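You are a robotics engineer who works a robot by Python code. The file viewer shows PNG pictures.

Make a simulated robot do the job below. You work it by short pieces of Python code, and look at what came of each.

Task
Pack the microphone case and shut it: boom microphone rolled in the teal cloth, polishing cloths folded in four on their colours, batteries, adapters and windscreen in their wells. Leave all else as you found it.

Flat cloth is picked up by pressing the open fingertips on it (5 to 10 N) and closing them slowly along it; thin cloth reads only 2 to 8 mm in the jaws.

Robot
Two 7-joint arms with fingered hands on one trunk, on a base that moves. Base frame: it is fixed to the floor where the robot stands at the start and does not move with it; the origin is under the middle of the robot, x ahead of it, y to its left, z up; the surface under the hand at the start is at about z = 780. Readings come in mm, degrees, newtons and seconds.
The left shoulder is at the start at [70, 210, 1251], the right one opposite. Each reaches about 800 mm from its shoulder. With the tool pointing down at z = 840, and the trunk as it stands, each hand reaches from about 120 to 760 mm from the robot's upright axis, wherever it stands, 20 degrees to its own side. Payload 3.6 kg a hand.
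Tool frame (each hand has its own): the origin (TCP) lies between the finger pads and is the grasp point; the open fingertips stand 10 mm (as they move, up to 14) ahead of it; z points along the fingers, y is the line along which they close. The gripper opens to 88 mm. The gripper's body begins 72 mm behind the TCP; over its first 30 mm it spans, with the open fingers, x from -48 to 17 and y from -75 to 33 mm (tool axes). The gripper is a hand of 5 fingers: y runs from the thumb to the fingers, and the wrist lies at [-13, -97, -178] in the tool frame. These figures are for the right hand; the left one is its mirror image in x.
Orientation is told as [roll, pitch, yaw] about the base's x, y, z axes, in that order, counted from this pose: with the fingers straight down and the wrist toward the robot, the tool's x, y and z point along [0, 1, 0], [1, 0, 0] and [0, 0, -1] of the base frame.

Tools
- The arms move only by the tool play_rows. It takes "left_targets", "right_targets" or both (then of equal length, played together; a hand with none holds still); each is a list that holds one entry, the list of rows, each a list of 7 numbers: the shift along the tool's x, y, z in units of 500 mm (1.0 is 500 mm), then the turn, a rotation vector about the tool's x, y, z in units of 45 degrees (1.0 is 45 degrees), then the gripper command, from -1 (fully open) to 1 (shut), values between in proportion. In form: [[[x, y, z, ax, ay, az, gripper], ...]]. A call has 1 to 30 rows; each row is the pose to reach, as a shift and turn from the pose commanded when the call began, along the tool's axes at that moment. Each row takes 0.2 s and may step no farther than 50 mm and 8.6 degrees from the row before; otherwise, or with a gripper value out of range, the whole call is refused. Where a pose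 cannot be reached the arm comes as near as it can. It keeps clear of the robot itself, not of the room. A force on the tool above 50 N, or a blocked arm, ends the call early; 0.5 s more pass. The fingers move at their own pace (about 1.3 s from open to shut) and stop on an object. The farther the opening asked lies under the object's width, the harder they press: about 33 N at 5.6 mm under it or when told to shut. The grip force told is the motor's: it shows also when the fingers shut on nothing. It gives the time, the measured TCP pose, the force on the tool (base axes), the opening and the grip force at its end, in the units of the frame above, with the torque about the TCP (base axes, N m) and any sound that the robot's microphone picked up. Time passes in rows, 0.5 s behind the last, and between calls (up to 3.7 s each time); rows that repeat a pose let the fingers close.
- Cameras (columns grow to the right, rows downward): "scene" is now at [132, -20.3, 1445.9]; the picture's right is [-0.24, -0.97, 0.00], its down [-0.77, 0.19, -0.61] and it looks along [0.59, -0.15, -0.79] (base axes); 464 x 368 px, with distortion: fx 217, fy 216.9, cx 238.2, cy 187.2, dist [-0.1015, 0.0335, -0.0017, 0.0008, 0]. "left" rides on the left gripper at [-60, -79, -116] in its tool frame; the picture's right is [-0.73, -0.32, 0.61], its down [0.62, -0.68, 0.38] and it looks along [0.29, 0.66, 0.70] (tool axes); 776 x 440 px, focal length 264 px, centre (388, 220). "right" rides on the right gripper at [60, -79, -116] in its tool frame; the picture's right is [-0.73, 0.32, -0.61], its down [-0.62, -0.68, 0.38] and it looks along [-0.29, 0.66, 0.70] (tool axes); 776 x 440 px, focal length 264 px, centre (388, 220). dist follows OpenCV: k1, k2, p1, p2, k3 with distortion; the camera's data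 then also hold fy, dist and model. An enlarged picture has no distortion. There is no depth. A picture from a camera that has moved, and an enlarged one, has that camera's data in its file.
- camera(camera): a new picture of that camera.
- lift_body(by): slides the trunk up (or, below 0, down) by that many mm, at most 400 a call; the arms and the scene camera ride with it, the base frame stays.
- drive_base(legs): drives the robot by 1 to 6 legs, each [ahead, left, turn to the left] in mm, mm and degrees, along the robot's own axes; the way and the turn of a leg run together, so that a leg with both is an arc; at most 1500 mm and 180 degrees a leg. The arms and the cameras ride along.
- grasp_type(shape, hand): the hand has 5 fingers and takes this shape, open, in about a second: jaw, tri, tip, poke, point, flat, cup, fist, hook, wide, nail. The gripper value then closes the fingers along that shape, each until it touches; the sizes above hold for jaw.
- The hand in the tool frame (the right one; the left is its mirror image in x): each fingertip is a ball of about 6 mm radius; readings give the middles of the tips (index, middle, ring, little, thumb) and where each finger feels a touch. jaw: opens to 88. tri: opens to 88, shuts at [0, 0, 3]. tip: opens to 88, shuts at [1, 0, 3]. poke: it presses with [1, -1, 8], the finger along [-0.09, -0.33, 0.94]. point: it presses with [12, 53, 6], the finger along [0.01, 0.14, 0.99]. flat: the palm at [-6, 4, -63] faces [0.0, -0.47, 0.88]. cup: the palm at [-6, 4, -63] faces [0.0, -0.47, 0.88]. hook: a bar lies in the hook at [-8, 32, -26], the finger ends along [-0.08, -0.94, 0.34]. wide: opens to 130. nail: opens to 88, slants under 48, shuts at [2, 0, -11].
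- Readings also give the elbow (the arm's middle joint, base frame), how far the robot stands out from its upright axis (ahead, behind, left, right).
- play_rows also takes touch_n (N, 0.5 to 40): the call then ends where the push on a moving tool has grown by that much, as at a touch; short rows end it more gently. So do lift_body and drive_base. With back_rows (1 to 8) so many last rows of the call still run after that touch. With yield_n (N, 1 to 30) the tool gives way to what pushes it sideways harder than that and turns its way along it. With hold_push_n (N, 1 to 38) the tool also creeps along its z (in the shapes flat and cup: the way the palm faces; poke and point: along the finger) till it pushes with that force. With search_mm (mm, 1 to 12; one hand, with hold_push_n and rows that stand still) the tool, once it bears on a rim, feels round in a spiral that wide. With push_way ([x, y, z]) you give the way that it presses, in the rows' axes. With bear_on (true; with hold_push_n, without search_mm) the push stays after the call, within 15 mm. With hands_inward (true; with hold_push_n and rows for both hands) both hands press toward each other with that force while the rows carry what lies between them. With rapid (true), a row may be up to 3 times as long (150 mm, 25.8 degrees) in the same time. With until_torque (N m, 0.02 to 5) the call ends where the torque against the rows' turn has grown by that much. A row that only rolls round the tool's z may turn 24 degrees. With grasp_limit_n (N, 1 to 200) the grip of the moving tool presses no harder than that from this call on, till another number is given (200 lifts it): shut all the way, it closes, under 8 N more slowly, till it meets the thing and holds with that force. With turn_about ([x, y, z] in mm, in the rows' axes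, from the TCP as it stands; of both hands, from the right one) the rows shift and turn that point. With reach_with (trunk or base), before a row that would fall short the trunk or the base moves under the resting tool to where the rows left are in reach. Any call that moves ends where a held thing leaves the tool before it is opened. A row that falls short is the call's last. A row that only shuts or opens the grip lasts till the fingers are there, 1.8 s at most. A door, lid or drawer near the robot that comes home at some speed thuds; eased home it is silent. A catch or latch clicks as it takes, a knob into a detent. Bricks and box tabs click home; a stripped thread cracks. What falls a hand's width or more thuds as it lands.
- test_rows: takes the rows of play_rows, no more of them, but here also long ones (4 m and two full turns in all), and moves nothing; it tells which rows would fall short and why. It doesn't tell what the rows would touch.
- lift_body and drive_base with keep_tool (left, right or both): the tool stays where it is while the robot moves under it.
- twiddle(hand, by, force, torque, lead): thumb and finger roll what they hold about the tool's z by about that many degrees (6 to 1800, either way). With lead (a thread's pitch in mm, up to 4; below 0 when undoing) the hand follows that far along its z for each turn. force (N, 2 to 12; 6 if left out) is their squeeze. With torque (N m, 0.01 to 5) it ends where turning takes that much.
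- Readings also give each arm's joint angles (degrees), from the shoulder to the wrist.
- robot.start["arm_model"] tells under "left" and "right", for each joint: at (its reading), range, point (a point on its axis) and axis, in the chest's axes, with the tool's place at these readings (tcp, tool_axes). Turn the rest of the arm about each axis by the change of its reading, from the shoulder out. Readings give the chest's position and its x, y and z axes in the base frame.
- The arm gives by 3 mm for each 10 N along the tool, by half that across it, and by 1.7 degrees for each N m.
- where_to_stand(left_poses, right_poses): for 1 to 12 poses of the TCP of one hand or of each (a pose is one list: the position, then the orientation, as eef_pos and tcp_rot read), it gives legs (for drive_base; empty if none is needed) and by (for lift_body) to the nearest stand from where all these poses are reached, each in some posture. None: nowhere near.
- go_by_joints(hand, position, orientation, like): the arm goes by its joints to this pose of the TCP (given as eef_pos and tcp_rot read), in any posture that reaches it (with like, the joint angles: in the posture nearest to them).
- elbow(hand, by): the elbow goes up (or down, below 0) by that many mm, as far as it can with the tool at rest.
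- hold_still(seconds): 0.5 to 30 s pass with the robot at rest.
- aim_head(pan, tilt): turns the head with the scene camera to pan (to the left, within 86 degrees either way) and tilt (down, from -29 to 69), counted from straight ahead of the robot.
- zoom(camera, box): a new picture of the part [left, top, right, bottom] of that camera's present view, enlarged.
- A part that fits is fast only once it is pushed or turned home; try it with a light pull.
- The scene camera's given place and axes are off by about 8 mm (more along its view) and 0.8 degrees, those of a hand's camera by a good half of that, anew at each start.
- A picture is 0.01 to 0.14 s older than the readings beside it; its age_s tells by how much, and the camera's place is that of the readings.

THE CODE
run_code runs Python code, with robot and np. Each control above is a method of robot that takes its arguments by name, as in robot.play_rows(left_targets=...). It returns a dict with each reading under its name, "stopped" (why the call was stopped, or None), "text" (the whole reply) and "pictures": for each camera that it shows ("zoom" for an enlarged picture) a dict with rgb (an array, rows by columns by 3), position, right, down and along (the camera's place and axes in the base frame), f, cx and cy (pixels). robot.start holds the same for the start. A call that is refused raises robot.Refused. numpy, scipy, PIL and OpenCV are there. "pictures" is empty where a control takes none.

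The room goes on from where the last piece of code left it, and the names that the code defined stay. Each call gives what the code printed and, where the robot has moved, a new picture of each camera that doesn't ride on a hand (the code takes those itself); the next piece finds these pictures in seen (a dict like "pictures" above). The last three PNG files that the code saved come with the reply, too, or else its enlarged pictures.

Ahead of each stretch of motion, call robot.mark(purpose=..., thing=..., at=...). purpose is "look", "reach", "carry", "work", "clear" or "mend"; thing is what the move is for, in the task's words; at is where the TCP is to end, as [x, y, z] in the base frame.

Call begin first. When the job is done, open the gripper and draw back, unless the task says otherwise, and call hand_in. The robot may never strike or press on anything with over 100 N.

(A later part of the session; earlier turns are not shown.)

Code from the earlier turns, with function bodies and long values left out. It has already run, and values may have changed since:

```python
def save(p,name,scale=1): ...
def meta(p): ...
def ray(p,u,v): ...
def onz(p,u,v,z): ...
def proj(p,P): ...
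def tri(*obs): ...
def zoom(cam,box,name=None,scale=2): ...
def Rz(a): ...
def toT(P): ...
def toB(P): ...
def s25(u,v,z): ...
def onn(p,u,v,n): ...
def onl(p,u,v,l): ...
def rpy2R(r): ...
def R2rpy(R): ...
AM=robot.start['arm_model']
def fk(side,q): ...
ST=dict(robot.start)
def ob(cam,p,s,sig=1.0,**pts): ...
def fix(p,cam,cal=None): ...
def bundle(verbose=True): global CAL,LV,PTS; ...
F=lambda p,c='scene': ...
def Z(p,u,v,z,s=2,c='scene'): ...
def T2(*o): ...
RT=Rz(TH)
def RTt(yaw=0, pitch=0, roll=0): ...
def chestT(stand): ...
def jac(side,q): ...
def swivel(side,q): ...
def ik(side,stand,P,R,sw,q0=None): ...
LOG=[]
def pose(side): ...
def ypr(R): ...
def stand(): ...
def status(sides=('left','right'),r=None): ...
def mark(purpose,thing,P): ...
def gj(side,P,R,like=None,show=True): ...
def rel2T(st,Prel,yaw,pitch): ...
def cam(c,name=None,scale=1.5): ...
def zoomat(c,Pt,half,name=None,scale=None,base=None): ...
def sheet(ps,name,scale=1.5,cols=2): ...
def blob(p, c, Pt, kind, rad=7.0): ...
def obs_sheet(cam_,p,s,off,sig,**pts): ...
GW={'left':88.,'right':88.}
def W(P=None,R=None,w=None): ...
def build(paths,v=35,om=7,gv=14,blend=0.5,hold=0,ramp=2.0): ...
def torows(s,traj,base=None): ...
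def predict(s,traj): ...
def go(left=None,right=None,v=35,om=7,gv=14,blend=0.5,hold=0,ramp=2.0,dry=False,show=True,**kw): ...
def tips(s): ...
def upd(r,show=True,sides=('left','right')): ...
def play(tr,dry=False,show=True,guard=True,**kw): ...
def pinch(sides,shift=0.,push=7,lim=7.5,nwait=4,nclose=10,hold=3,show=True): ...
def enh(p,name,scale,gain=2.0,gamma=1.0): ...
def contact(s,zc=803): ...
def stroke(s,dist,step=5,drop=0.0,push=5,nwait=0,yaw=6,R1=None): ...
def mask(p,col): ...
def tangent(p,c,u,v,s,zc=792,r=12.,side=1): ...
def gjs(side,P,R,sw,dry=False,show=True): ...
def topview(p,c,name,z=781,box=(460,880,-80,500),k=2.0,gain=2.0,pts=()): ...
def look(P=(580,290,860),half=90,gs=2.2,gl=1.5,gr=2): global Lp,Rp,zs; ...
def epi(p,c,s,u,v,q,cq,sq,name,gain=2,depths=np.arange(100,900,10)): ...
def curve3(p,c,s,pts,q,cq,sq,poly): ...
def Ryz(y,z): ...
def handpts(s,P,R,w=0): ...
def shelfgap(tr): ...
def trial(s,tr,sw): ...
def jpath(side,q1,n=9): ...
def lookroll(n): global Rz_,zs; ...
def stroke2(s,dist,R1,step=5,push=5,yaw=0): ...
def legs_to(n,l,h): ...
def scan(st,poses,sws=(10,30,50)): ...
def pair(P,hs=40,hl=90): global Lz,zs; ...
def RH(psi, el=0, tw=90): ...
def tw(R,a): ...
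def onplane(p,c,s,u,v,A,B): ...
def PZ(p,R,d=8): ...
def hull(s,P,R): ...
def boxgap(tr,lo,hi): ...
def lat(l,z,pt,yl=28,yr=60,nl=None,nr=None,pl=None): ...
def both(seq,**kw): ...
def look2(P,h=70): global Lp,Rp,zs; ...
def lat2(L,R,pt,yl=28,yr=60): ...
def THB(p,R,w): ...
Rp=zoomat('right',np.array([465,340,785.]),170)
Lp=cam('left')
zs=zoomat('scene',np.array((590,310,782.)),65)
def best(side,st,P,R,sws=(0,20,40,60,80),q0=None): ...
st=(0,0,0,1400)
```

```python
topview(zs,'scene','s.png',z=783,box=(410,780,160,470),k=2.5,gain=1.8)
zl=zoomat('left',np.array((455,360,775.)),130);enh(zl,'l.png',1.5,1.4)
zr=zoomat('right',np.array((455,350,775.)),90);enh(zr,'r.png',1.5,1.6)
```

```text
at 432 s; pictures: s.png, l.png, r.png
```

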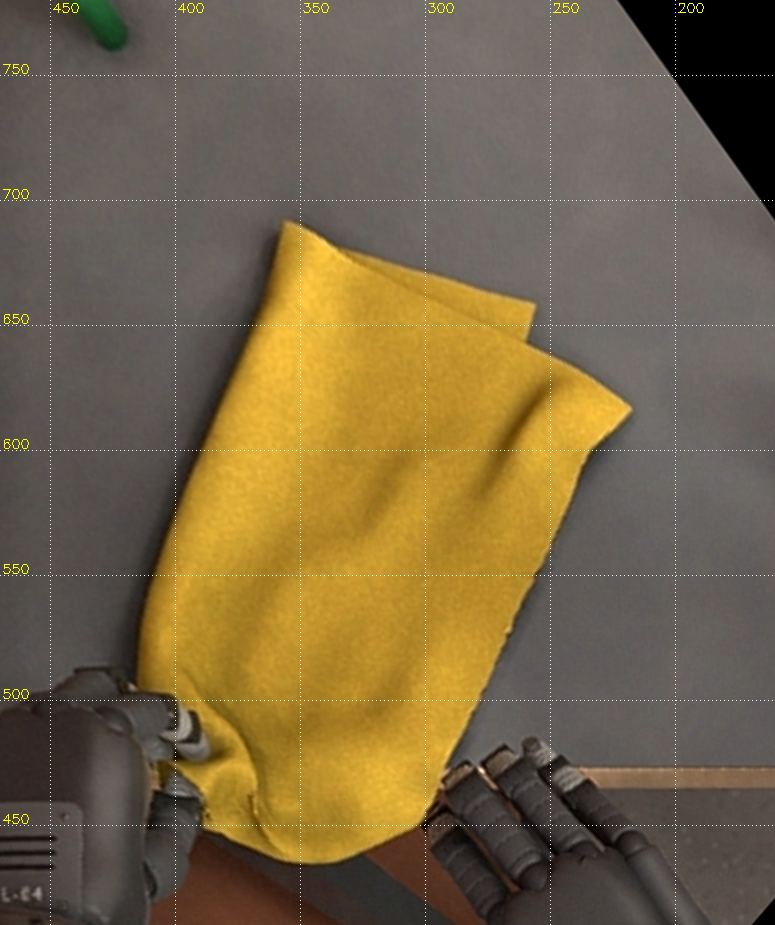

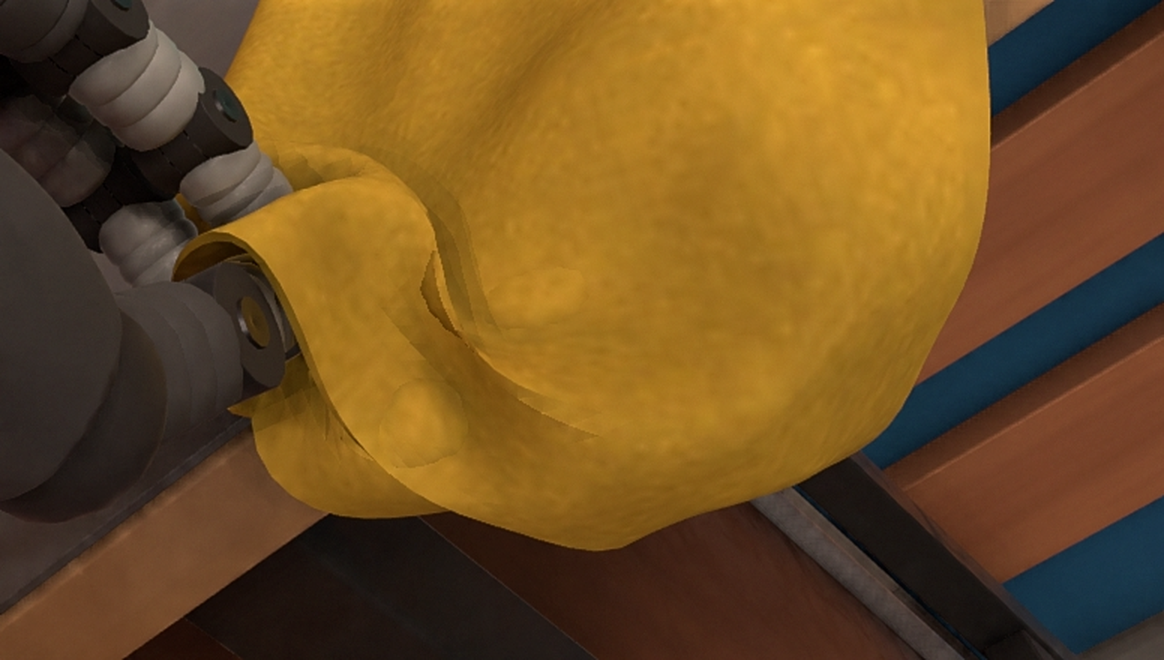

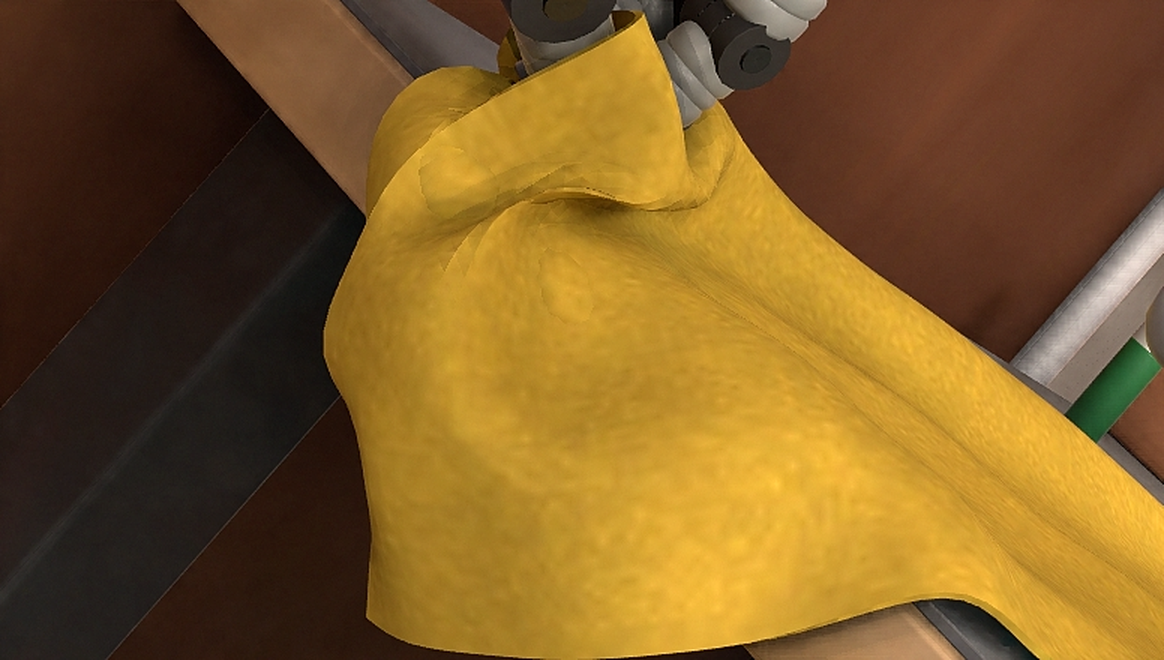

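```python
def sph(s,P,R,w):
    m=np.array([-1,1,1.]) if s=='left' else np.ones(3);h=w/2
    S=[((5,6+h,3),8),((-9,6+h,3),8),((-23,6+h,0),8),((-36,8+h,-12),8),((0,-6-h,2),9),((2,28+h*.55,-28),14),((-16,28+h*.55,-28),14),((-34,26+h*.55,-36),14),
       ((0,15,-72),20),((-30,15,-76),20),((0,-24-h*.5,-32),14),((0,-42,-75),22),((-13,-25,-100),36),((-13,-60,-125),42),((-13,-97,-178),55),((60,-85,-122),27)]
    return np.array([P+R@(np.array(p)*m) for p,r in S]),np.array([r for p,r in S])
def hgap(tr):
    n=len(next(iter(tr.values())));g=[]
    for i in range(n):
        a=[sph(s,*(tr[s][i] if s in tr else (*pose(s),GW[s]))) for s in('left','right')]
        D=np.linalg.norm(a[0][0][:,None]-a[1][0][None],axis=2)-a[0][1][:,None]-a[1][1][None]
        g.append((round(D.min()),i,np.unravel_index(D.argmin(),D.shape)))
    m=min(g);return m[0],m[1],tuple(int(x) for x in m[2])
Rr=RTt(48,14,0)
tr=build({'right':[W((450,290,822),RTt(44,32,0),25),W((486,330,818),Rr,0),W((487,331,800),Rr,0)]},v=25)
print(hgap(tr));play(tr,dry=True)
tr2=build({'right':[W((487,331,795),Rr,0),W((540,316,795),Rr,0)]});print(hgap(tr2))
```

```text
(4, 7, (15, 15))
8 rows; reach ok
  right elbow l range -142.0 -70.0 end elb [430. -70. 969.] sw 34.0 maxerr 0.0 q [ 30.   1. -65.  79. -15. -61.  61.]
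(2, 5, (15, 15))
at 432 s; pictures: scene
```

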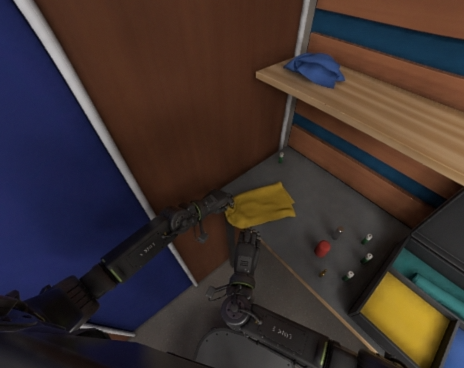

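```python
Rr=RTt(70,12,0)
tr=build({'right':[W((452,288,824),RTt(58,30,0),25),W((486,330,818),Rr,0),W((487,331,802),Rr,0)]},v=25)
print(hgap(tr))
tr2=build({'right':[W((487,331,795),Rr,0),W((540,316,795),Rr,0)]});print(hgap(tr2))
t=play(tr,dry=True)
if hgap(tr)[0]>15 and 'short' not in t['text']:
    mark('reach','yellow cloth',(487,331,794))
    play(tr)
    look2((500,330,790),60)
```

```text
(7, 8, (5, 5))
(12, 7, (5, 5))
10 rows; reach ok
  right elbow l range -151.0 -81.0 end elb [ 501.  -81. 1011.] sw 57.0 maxerr 0.0 q [ 43.  11. -79.  81.   9. -46.  50.]
at 432 s; pictures: scene
```

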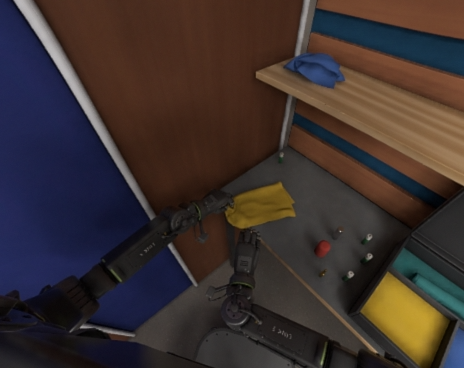

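```python
Rr=RTt(68,22,0)
tr=build({'right':[W((452,286,822),RTt(58,34,0),25),W((486,327,818),Rr,0),W((488,329,803),Rr,0)]},v=25)
print(hgap(tr))
if hgap(tr)[0]>10:
    mark('reach','yellow cloth',(488,329,795))
    play(tr)
    look2((500,330,790),60); print(tips('right').round(1))
```

```text
(14, 8, (5, 5))
 t=434.2 R P [489.  329.4 802. ] ypr [67.9 21.9  0.3] w 0.3 gf 9.8 F [ 0.4 -0.1 -0.8] elb [ 494. -108.  992.] sw 55 q [38, 13, -79, 84, -10, -41, 63]
[[486.8 336.  799.7]
 [498.7 330.1 801.2]
 [510.9 322.1 802.3]
 [522.3 316.  812.2]
 [487.5 327.1 799.1]]
at 437 s; pictures: scene, s.png, l.png, r.png
```

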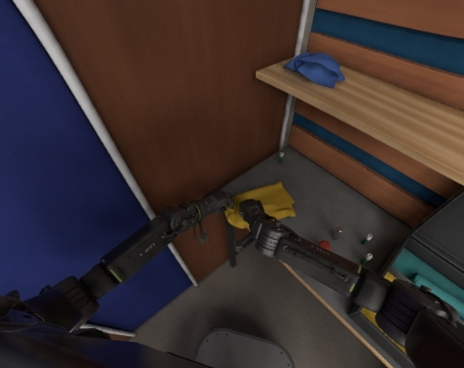

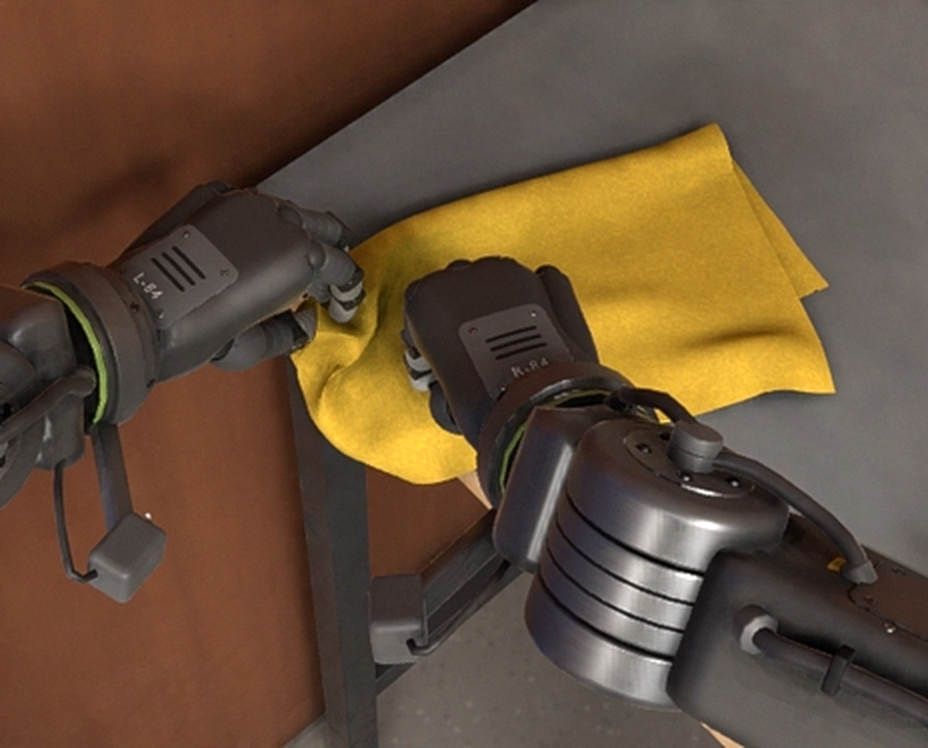

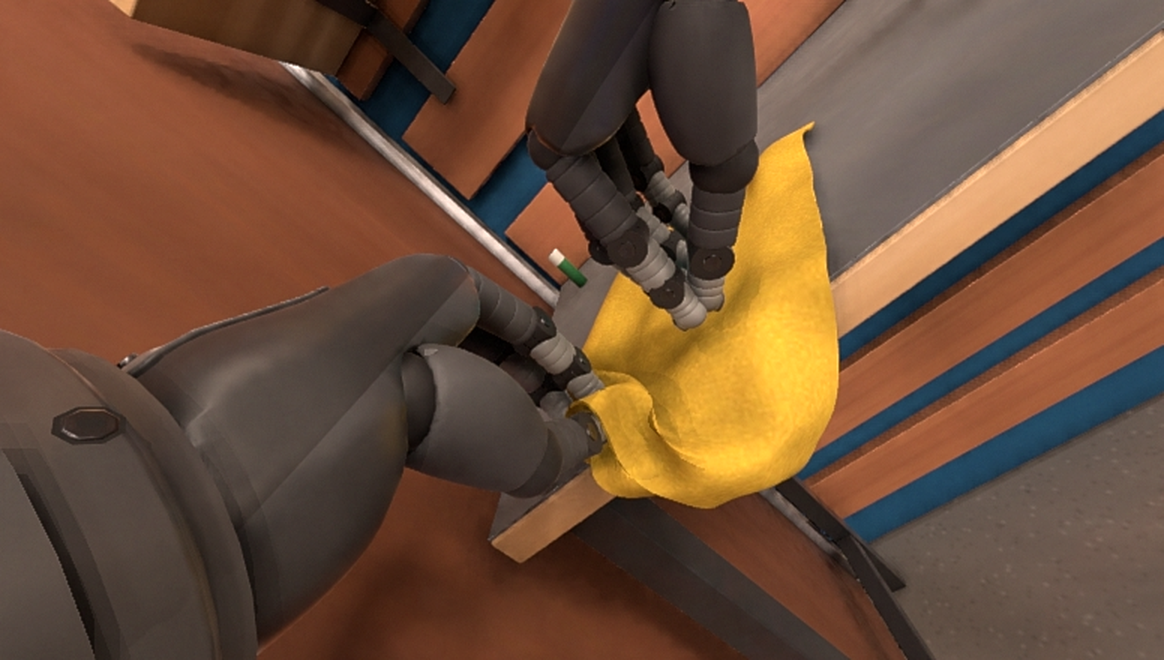

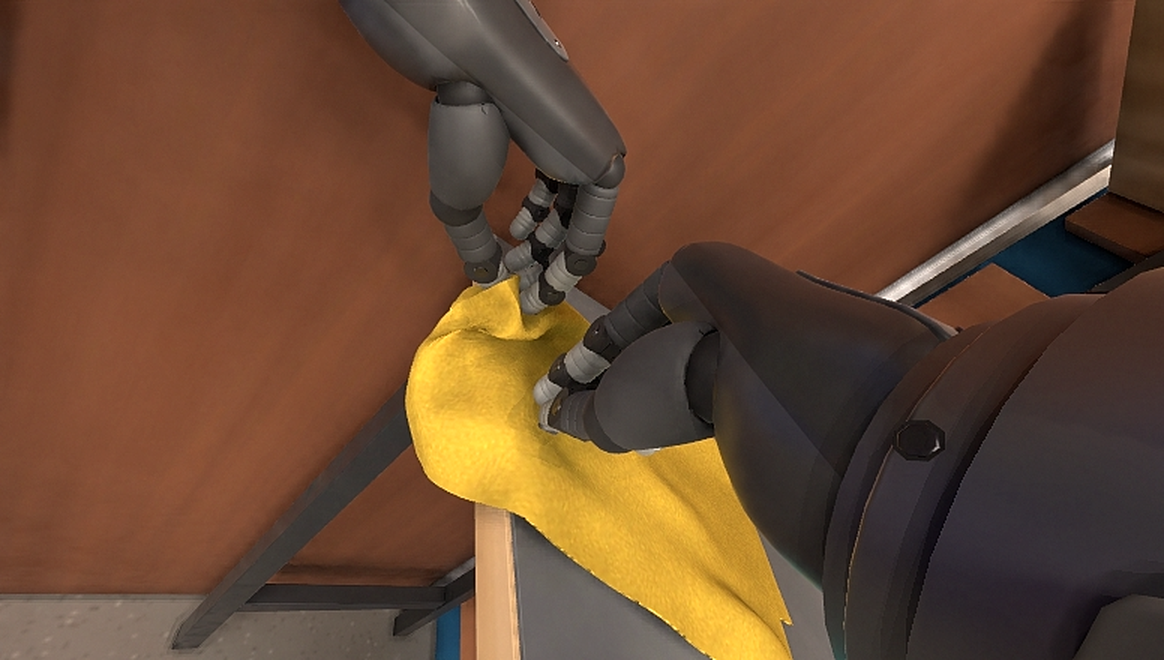

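```python
def slide(s,to,push=4,nwait=4,step=7,z0=None):
    P,R=pose(s);d=np.r_[np.array(to[:2],float)-P[:2],0];n=int(np.ceil(np.linalg.norm(d)/step))
    P0=P.copy()
    if z0: P0[2]=z0
    tr={s:[(P0,R,GW[s])]*nwait+[(P0+d*k/n,R,GW[s]) for k in range(1,n+1)]}
    return play(tr,hold_push_n=push,push_way=(R.T@np.array([0,0,-1.])).tolist())
mark('work','yellow cloth',(534,314,792))
slide('right',(534,314),z0=795)
look2((520,330,790),60); print(tips('right').round(1))
```

```text
t=440.0 R P [532.6 312.9 791.7] ypr [68.  22.   0.3] w 0.3 gf 10.1 F [-1.5 -0.2  3.4] elb [ 507. -120. 1002.] sw 59 q [40, 17, -78, 80, -8, -34, 62]
[[529.1 317.9 789.8]
 [542.8 314.  788.8]
 [553.2 302.3 791. ]
 [564.7 295.5 801.2]
 [534.  313.2 790.9]]
at 443 s; pictures: scene, s.png, l.png, r.png
```

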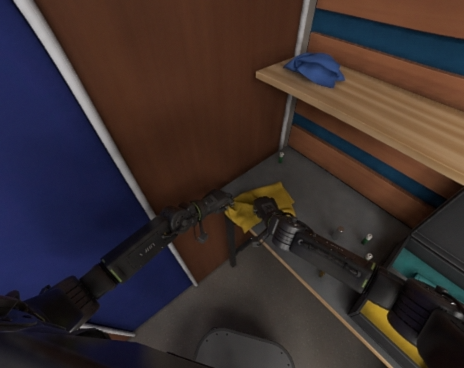

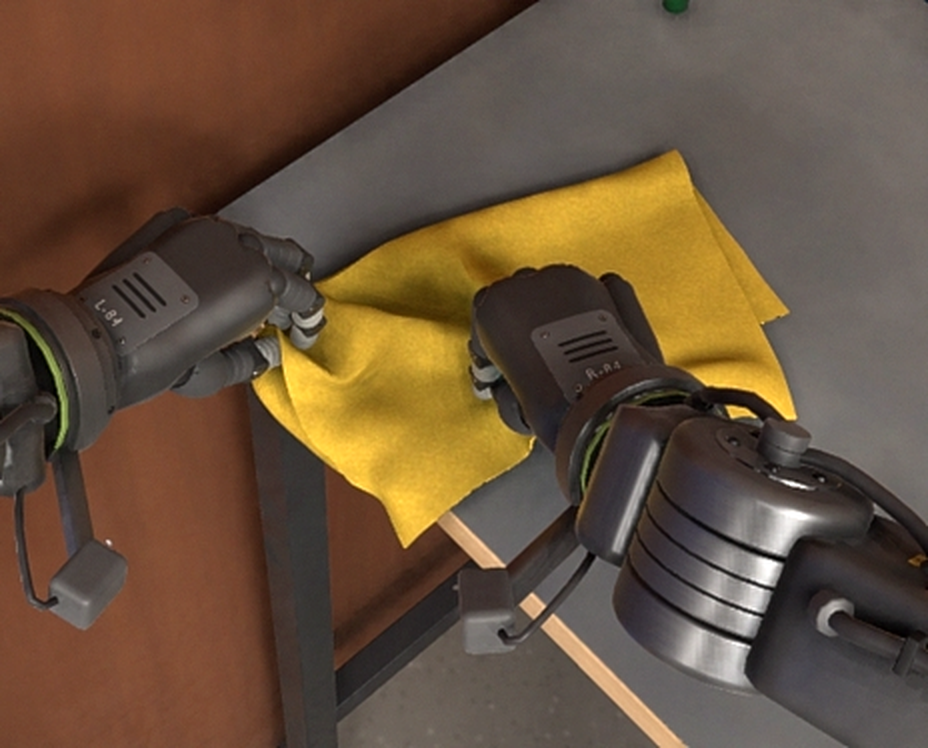

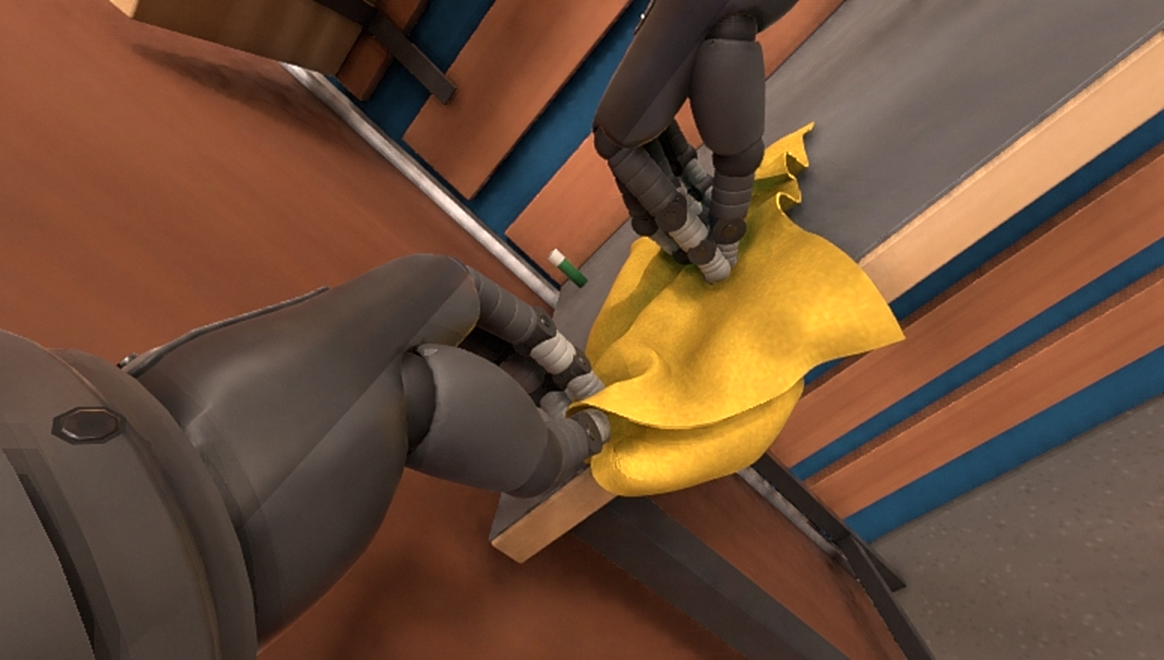

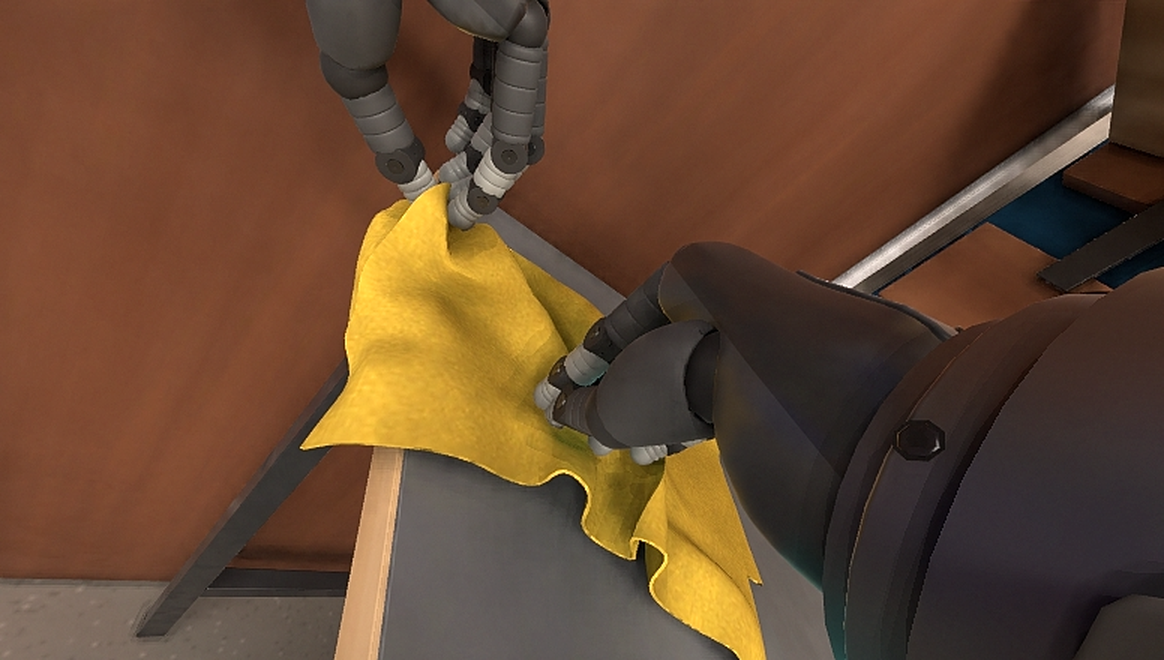

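```python
zl=zoomat('left',np.array((458,340,775.)),140);enh(zl,'l.png',1.5,1.4)
zr=zoomat('right',np.array((455,330,775.)),130);enh(zr,'r.png',1.5,1.6)
topview(zs,'scene','s.png',z=783,box=(410,720,190,440),k=3,gain=1.8)
print(T2((Lp,'left',1.5,905,338),(Rp,'right',1.5,301,447)))
```

```text
(array([458.3, 295.2, 757.6]), [1.4, 1.4])
at 448 s; pictures: l.png, r.png, s.png
```

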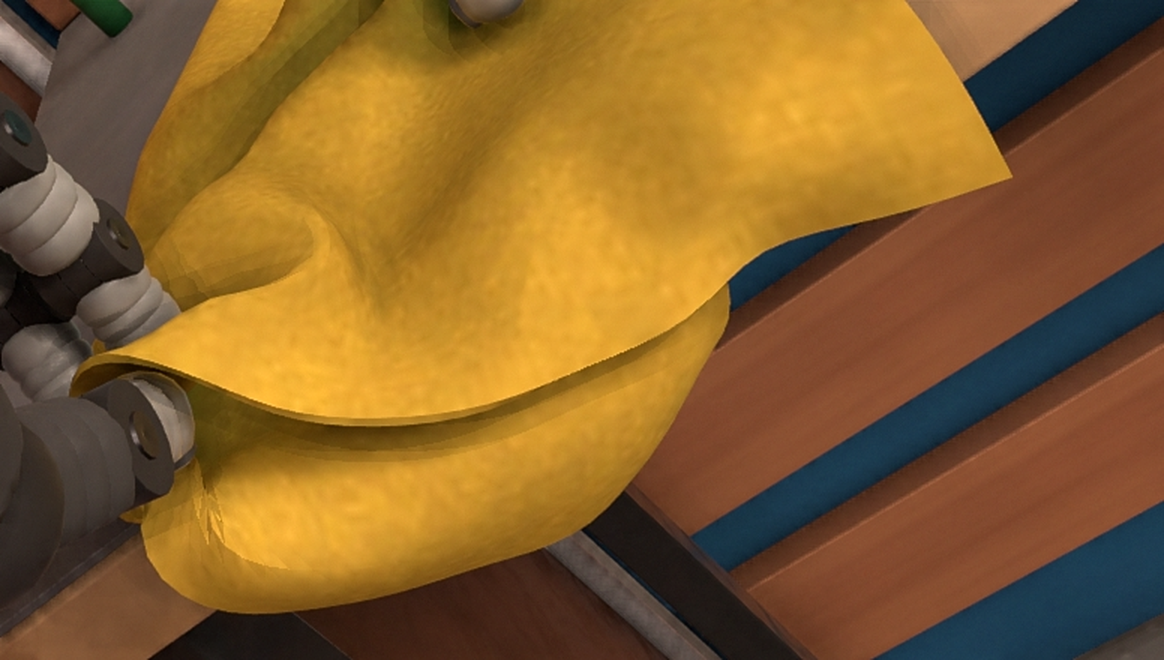

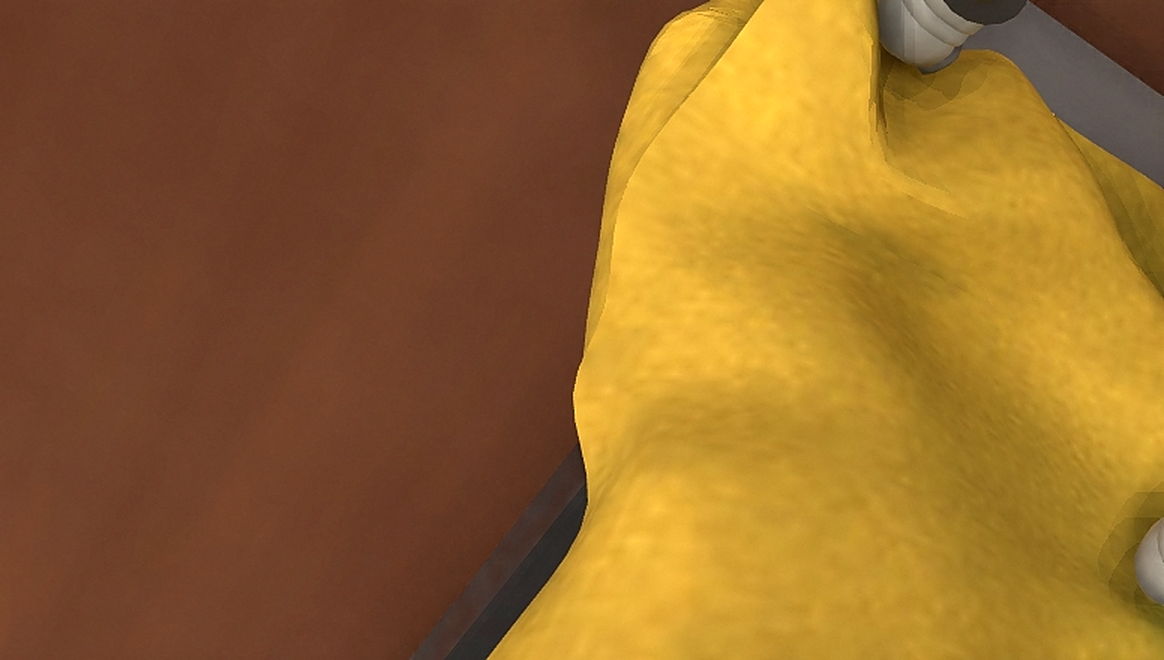

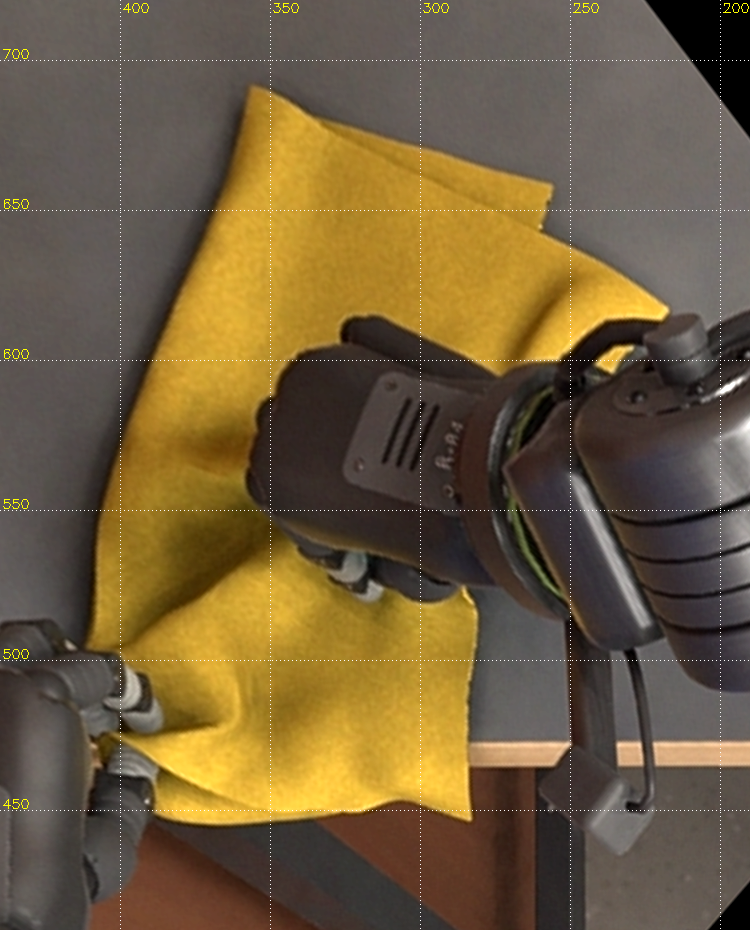

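```python
print(len(LOG)); print([k for k in LOG[-1].keys()])
def row(r,s):
    k=s+'_eef_pos'
    if k not in r: return ''
    P=toT(r[k]);R=RT.T@rpy2R(r[s+'_tcp_rot']);z=R[:,2]
    return f"{s[0].upper()} {P.round().astype(int)} ypr{np.round(ypr(R)).astype(int)} q{[int(x) for x in r[s+'_joint angles']]}"
```

```text
142
['stopped', 'text', 'time_s', 'left_eef_pos', 'left_tcp_rot', 'left_wrist_force', 'left_torque', 'left_gripper_width', 'left_finger_force', 'left_shape', 'left_fingertips', 'left_joint angles', 'left_elbow', 'right_eef_pos', 'right_tcp_rot', 'right_wrist_force', 'right_torque', 'right_gripper_width', 'right_finger_force', 'right_shape', 'right_fingertips', 'right_joint angles', 'right_elbow', "right joints allow a turn about the tool's z of", 'trunk travel left (down, up)', 'robot x, y, heading', 'stands out', 'chest position', 'chest axes', 'head pan, tilt']
at 448 s; pictures: none, as the robot has not moved
```

```python
for i,r in list(enumerate(LOG))[98:142]:
    print(i,round(r['time_s']),row(r,'left'),round(r.get('left_gripper_width',-1)),'|',row(r,'right'),round(r.get('right_gripper_width',-1)),'|',r.get('robot x, y, heading'),r.get('chest position',[0,0,0])[2])
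print(ST['stands out'])
```

```text
98 264 L [697 280 820] ypr[-5  3  0] q[11, 20, -32, 85, 13, -45, 14] 22 | R [553  50 900] ypr[34 10  0] q[-13, 31, -46, 128, 162, 57, -139] 27 | [229.8, -36.1, -5.7] 1325.5
99 277 L [659 274 900] ypr[10 12  0] q[-2, 17, -25, 111, -8, -57, 31] 22 | R [553  50 900] ypr[34 10  0] q[-13, 31, -46, 128, 162, 57, -139] 27 | [229.8, -36.1, -5.7] 1325.5
100 284 L [706 -45 900] ypr[-6 12  0] q[-2, 17, -25, 111, -8, -57, 31] 22 | R [ 543 -230  898] ypr[18 10  0] q[-13, 31, -46, 128, 162, 57, -139] 27 | [167.2, -216.9, -21.7] 1326.6
101 292 L [706 -46 900] ypr[-6 12  0] q[-2, 17, -25, 111, -8, -57, 31] 22 | R [ 610 -472  960] ypr[ 5 12  0] q[-20, 10, 19, 128, 31, -64, -17] 27 | [167.2, -216.9, -21.7] 1324.5
102 296 L [ 730 -249  842] ypr[0 3 0] q[26, -3, -58, 69, -15, -66, 66] 22 | R [ 612 -472  959] ypr[ 5 12  0] q[-20, 10, 19, 128, 31, -64, -17] 27 | [167.2, -216.9, -21.7] 1325.7
103 305 L [ 717 -251  806] ypr[-1  1  0] q[33, -1, -73, 62, -5, -64, 78] 22 | R [ 611 -472  959] ypr[ 5 12  0] q[-20, 10, 19, 128, 31, -64, -17] 27 | [167.2, -216.9, -21.7] 1324.2
104 306 L [ 715 -248  803] ypr[-1  1  0] q[33, -1, -73, 61, -5, -63, 78] 22 | R [ 611 -472  959] ypr[ 5 12  0] q[-20, 10, 19, 128, 31, -64, -17] 27 | [167.2, -216.9, -21.7] 1324.1
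105 309 L [ 722 -250  805] ypr[0 1 0] q[34, -1, -73, 61, -5, -63, 77] 49 | R [ 613 -471  959] ypr[ 5 12  0] q[-20, 10, 19, 128, 31, -64, -17] 27 | [167.3, -216.9, -21.7] 1325.2
106 313 L [594 -39 958] ypr[-20  30   0] q[16, 60, -79, 133, -44, -58, 91] 44 | R [ 610 -470  959] ypr[ 5 12  0] q[-20, 10, 19, 128, 31, -64, -17] 27 | [167.2, -216.9, -21.7] 1325.0
107 317 L [593 -39 957] ypr[-20  30   0] q[16, 60, -79, 133, -44, -58, 91] 44 | R [ 770  -79 1169] ypr[60 45  0] q[36, 12, -37, 102, 58, -42, -19] 43 | [167.2, -216.9, -21.7] 1325.1
108 319 L [593 -38 957] ypr[-20  30   0] q[16, 60, -79, 133, -45, -58, 92] 44 | R [ 801  -29 1165] ypr[61 45  0] q[45, 8, -47, 89, 61, -33, -19] 40 | [167.2, -216.9, -21.7] 1325.3
109 322 L [594 -38 958] ypr[-21  30   0] q[16, 60, -79, 133, -45, -58, 92] 44 | R [ 800  -31 1166] ypr[61 46  0] q[45, 8, -47, 89, 61, -33, -19] 0 | [167.2, -216.9, -21.7] 1325.0
110 324 L [594 -40 958] ypr[-20  30   0] q[16, 60, -79, 133, -45, -58, 92] 44 | R [ 797  -35 1186] ypr[60 45  0] q[46, 9, -46, 92, 59, -36, -15] 0 | [167.2, -216.9, -21.7] 1326.1
111 328 L [594 -40 958] ypr[-21  30   0] q[16, 60, -79, 133, -44, -58, 91] 44 | R [ 716  -29 1524] ypr[42 85  0] q[68, 0, -44, 113, -6, -44, 51] 0 | [167.2, -216.9, -21.7] 1325.6
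112 337 L [349 265 958] ypr[18 30  0] q[16, 60, -79, 133, -44, -58, 91] 44 | R [ 437  347 1525] ypr[81 85 -1] q[68, 0, -45, 113, -6, -44, 51] 0 | [108.7, -87.1, 16.3] 1324.7
113 346 L [351 264 958] ypr[18 30  0] q[16, 60, -79, 133, -44, -58, 91] 44 | R [ 568  234 1235] ypr[62 55  0] q[35, 31, -46, 132, -6, -52, 49] 0 | [108.7, -87.1, 16.3] 1325.0
114 351 L [ 430  249 1010] ypr[ 88  28 -81] q[2, 34, -65, 111, -88, -68, 166] 44 | R [ 565  252 1234] ypr[-14  18  62] q[22, -4, -38, 126, -36, -80, 87] 0 | [108.7, -87.1, 16.3] 1324.5
115 357 L [ 465  256 1007] ypr[ 98  29 -79] q[-2, 19, -54, 102, -92, -67, 158] 45 | R [ 565  253 1235] ypr[-14  18  62] q[22, -4, -38, 126, -36, -80, 87] 0 | [108.7, -87.1, 16.3] 1325.0
116 360 L [ 497  265 1015] ypr[104  30 -79] q[0, 10, -50, 97, -92, -68, 153] 26 | R [ 566  253 1235] ypr[-14  18  62] q[23, -4, -38, 126, -36, -80, 87] 0 | [108.7, -87.1, 16.3] 1322.4
117 361 L [ 511  272 1013] ypr[104  29 -78] q[2, 9, -49, 95, -91, -67, 154] 26 | R [ 566  253 1235] ypr[-14  18  62] q[23, -4, -38, 126, -36, -80, 87] 0 | [108.7, -87.1, 16.3] 1322.4
118 363 L [ 511  272 1013] ypr[104  29 -78] q[2, 9, -49, 95, -91, -67, 154] 26 | R [ 566  253 1235] ypr[-14  18  62] q[23, -4, -38, 126, -36, -80, 87] 0 | [108.7, -87.1, 16.3] 1322.4
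119 365 L [ 515  270 1014] ypr[104  29 -79] q[3, 9, -49, 94, -91, -67, 154] 0 | R [ 565  253 1235] ypr[-14  18  62] q[23, -4, -38, 126, -36, -80, 87] 0 | [108.7, -87.1, 16.3] 1322.4
120 367 L [ 480  257 1033] ypr[ 95  39 -75] q[-1, 18, -51, 106, -92, -62, 145] 0 | R [ 565  253 1235] ypr[-14  18  62] q[23, -4, -38, 126, -36, -80, 87] 0 | [108.7, -87.1, 16.3] 1322.4
121 372 L [ 425  334 1076] ypr[ 9 55  1] q[5, 61, -46, 129, -63, -33, 107] 0 | R [ 582  182 1076] ypr[56 52  0] q[15, 40, -51, 123, -40, -39, 76] 0 | [108.7, -87.1, 16.3] 1322.3
122 378 L [ 467  217 1010] ypr[28 52  0] q[3, 27, -61, 118, -69, -58, 82] 0 | R [ 684  215 1008] ypr[60 54 -1] q[18, 29, -40, 91, -72, -10, 107] 0 | [108.7, -87.1, 16.3] 1323.9
123 381 L [ 466  304 1009] ypr[28 52  0] q[6, 37, -54, 118, -62, -52, 89] 0 | R [ 685  301 1012] ypr[60 52  1] q[32, 20, -50, 78, -61, -15, 99] 0 | [108.7, -87.1, 16.3] 1324.6
124 384 L [472 394 912] ypr[28 40  0] q[12, 39, -52, 98, -54, -37, 98] 0 | R [685 350 910] ypr[60 40  0] q[39, 5, -55, 45, -88, -9, 126] 0 | [108.7, -87.1, 16.3] 1325.7
125 388 L [449 286 799] ypr[28 39  0] q[5, 25, -60, 80, -79, -44, 115] 0 | R [659 243 803] ypr[60 22  0] q[39, 18, -78, 54, -31, -14, 92] 0 | [108.7, -87.1, 16.3] 1323.5
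126 394 L [ 473  222 1042] ypr[28 52  0] q[4, 26, -59, 124, -63, -59, 75] 0 | R [ 689  218 1040] ypr[60 63  0] q[21, 32, -44, 91, -100, -18, 137] 0 | [108.7, -87.1, 16.3] 1324.9
127 399 L [474 359 930] ypr[28 43  0] q[8, 37, -51, 103, -56, -41, 94] 0 | R [690 359 932] ypr[60 43  0] q[41, 5, -56, 47, -88, -11, 129] 0 | [108.7, -87.1, 16.3] 1323.5
128 405 L [468 315 803] ypr[26 40  0] q[6, 24, -54, 76, -85, -37, 120] 0 | R [672 233 805] ypr[60 24  0] q[37, 19, -74, 54, -42, -11, 99] 0 | [108.7, -87.1, 16.3] 1324.3
129 406 L [471 308 799] ypr[26 40  0] q[6, 23, -54, 75, -86, -37, 120] 0 | R [670 228 805] ypr[60 24  0] q[37, 20, -74, 55, -42, -12, 99] 0 | [108.7, -87.1, 16.3] 1324.3
130 409 L [436 290 816] ypr[26 40  0] q[1, 27, -55, 85, -82, -40, 115] 36 | R [657 205 828] ypr[60 24  0] q[39, 29, -81, 70, -32, -19, 95] 36 | [108.7, -87.1, 16.3] 1323.9
131 413 L [469 395 811] ypr[ 5 35  2] q[25, 38, -70, 69, -109, -21, 159] 54 | R [426 255 804] ypr[40 48  0] q[14, -2, -84, 53, -79, -70, 122] 60 | [108.7, -87.1, 16.3] 1323.4
132 414 L [479 386 781] ypr[ 5 35  2] q[27, 32, -76, 58, -113, -26, 166] 54 | R [426 255 804] ypr[40 48  0] q[14, -2, -84, 53, -79, -70, 122] 60 | [108.7, -87.1, 16.3] 1323.4
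133 416 L [478 387 770] ypr[ 5 35  2] q[28, 30, -78, 54, -115, -28, 170] 54 | R [426 255 804] ypr[40 48  0] q[14, -2, -84, 53, -79, -70, 122] 60 | [108.7, -87.1, 16.3] 1323.4
134 419 L [454 388 769] ypr[ 5 35  2] q[26, 34, -78, 58, -114, -30, 168] 55 | R [426 255 804] ypr[40 48  0] q[14, -2, -84, 53, -79, -70, 122] 60 | [108.7, -87.1, 16.3] 1323.5
135 420 L [465 388 772] ypr[ 5 35  2] q[27, 32, -78, 57, -114, -29, 169] 52 | R [426 255 804] ypr[40 48  0] q[14, -2, -84, 53, -79, -70, 122] 60 | [108.7, -87.1, 16.3] 1324.1
136 425 L [471 388 786] ypr[ 5 35  2] q[26, 35, -75, 62, -111, -26, 164] 8 | R [426 255 804] ypr[40 48  0] q[14, -2, -84, 53, -79, -70, 122] 60 | [108.7, -87.1, 16.3] 1323.8
137 427 L [500 392 822] ypr[ 0 30  3] q[31, 37, -72, 69, -106, -11, 157] 8 | R [426 255 804] ypr[40 48  0] q[14, -2, -84, 53, -79, -70, 122] 60 | [108.7, -87.1, 16.3] 1323.8
138 429 L [471 387 895] ypr[ 0 30  3] q[5, 32, -26, 92, -121, 18, 147] 8 | R [426 255 804] ypr[40 48  0] q[14, -2, -84, 53, -79, -70, 122] 60 | [108.7, -87.1, 16.3] 1324.1
139 431 L [471 388 801] ypr[ 0 30  3] q[5, 33, -26, 92, -121, 17, 148] 8 | R [425 256 804] ypr[40 48  0] q[14, 7, -80, 84, -72, -72, 99] 60 | [108.7, -87.1, 16.3] 1229.2
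140 434 L [472 388 801] ypr[ 0 30  3] q[5, 32, -26, 92, -121, 17, 148] 8 | R [489 329 802] ypr[68 22  0] q[38, 13, -78, 83, -9, -40, 63] 0 | [108.7, -87.1, 16.3] 1229.9
141 440 L [472 388 801] ypr[ 0 30  3] q[5, 32, -26, 92, -121, 17, 148] 8 | R [533 313 792] ypr[68 22  0] q[39, 16, -77, 80, -7, -33, 62] 0 | [108.7, -87.1, 16.3] 1229.2
[569.0, 267.0, 443.0, 341.0]
at 448 s; pictures: none, as the robot has not moved
```

```python
P,R=pose('right')
mark('work','yellow cloth',(543,310,792))
slide('right',(543,310),nwait=1,step=5)
Rr=RTt(45,45,0)
tr=build({'right':[W((535,303,815),R,4),W((470,275,822),RTt(52,38,0),36),THB((436,270,764),Rr,50)]},v=28)
print(hgap(tr));t=play(tr,dry=True)
if hgap(tr)[0]>10 and 'short' not in t['text']:
    mark('mend','yellow cloth',tr['right'][-1][0])
    play(tr)
    look2((480,320,790),55); print(tips('right').round(1))
```

```text
t=450.0 R P [544.3 310.3 789.7] ypr [68.  22.   0.4] w 0.3 gf 10.1 F [-1.2 -0.1  4.1] elb [ 508. -124. 1004.] sw 60 q [40, 18, -78, 80, -6, -32, 62]
(58, 1, (5, 5))
8 rows; reach ok
  right elbow l range -161.0 -123.0 end elb [ 375. -136.  932.] sw 23.0 maxerr 0.0 q [ 13.   5. -71.  79. -73. -57.  98.]
 t=452.7 R P [450.4 284.6 783.9] ypr [44.9 45.  -0.4] w 47.8 gf 0.1 F [-0.4 -0.8  0.3] elb [ 377. -135.  932.] sw 24 q [14, 5, -72, 78, -73, -58, 99]
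[[464.1 305.4 803.1]
 [475.  294.  803.6]
 [482.6 284.2 806.1]
 [486.6 269.9 813.8]
 [435.9 270.6 759.6]]
at 455 s; pictures: scene, s.png, l.png, r.png
```

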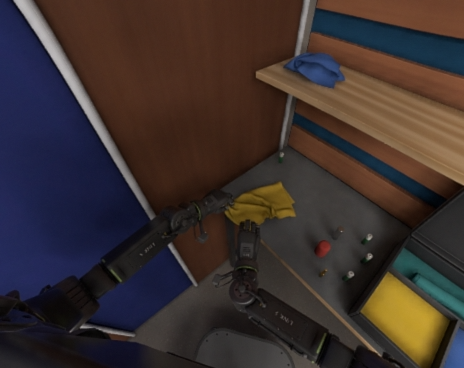

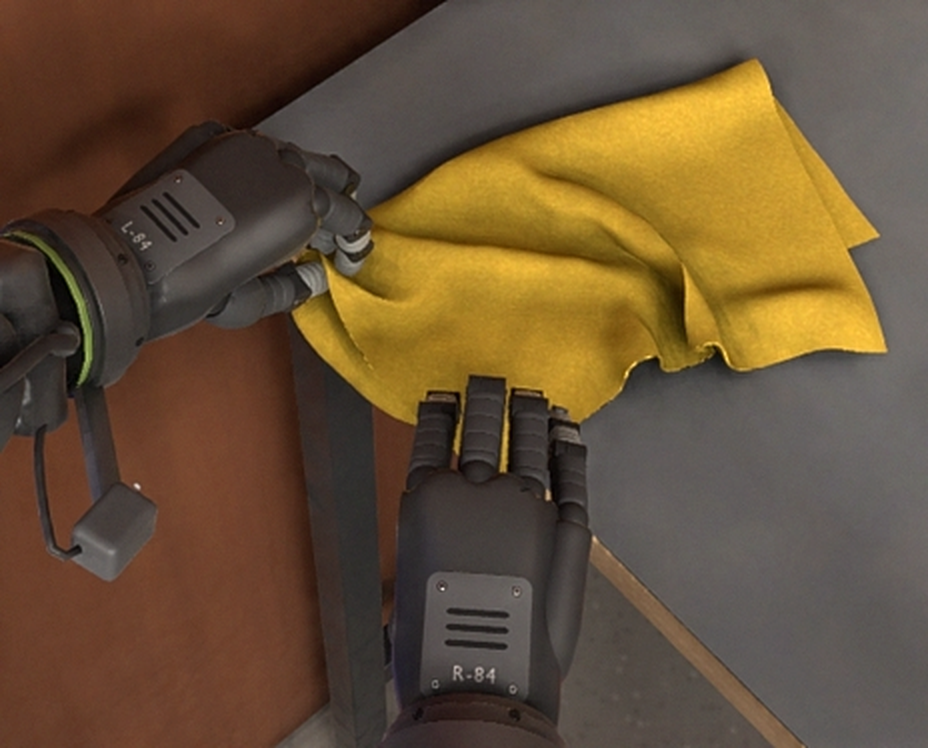

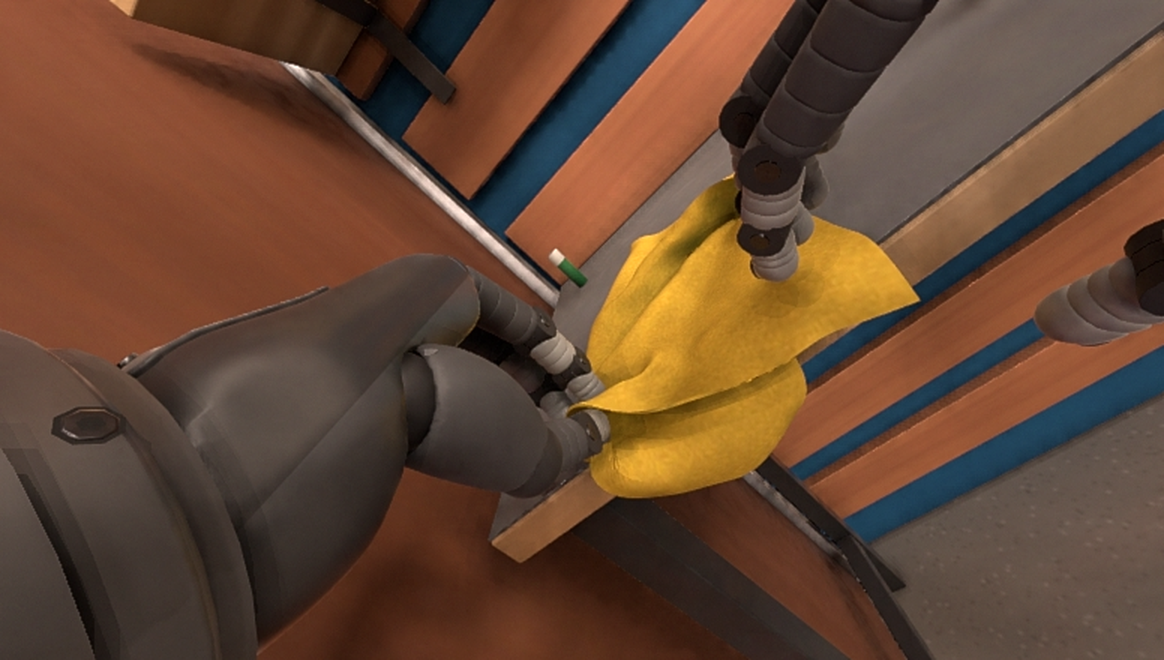

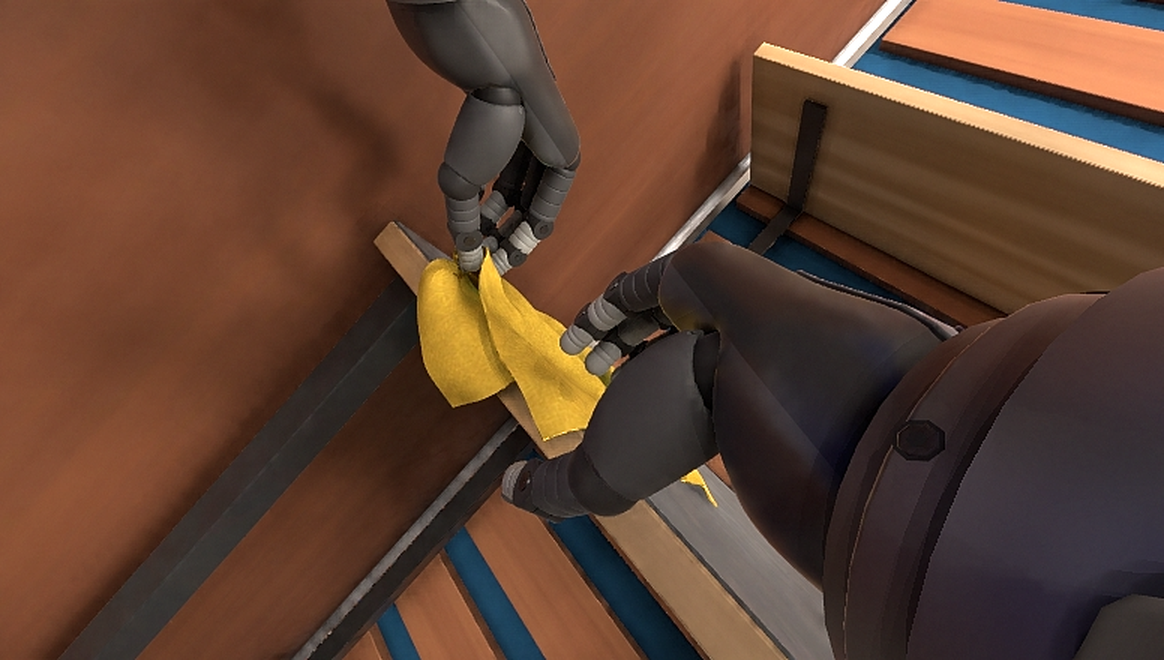

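```python
zr=zoomat('right',np.array((462,330,770.)),90);enh(zr,'r.png',1.5,1.7)
print('A',T2((Lp,'left',1.5,919,300),(Rp,'right',1.5,543,441)))
for nn in(455,462,470,478):
    print(nn,[onplane(Rp,'right',1.5,u,v,np.array([nn,0,0.]),np.array([nn,100,0.])).round() for u,v in((453,407),(485,397),(515,380))])
zl=zoomat('left',np.array((460,325,775.)),150);enh(zl,'l.png',1.5,1.4)
```

```text
A (array([461.2, 287. , 764.9]), [0.1, 0.1])
455 [array([455., 327., 745.]), array([455., 318., 760.]), array([455., 313., 774.])]
462 [array([462., 332., 742.]), array([462., 323., 757.]), array([462., 317., 773.])]
470 [array([470., 338., 738.]), array([470., 328., 754.]), array([470., 322., 770.])]
478 [array([478., 343., 734.]), array([478., 333., 751.]), array([478., 326., 768.])]
at 461 s; pictures: r.png, l.png
```

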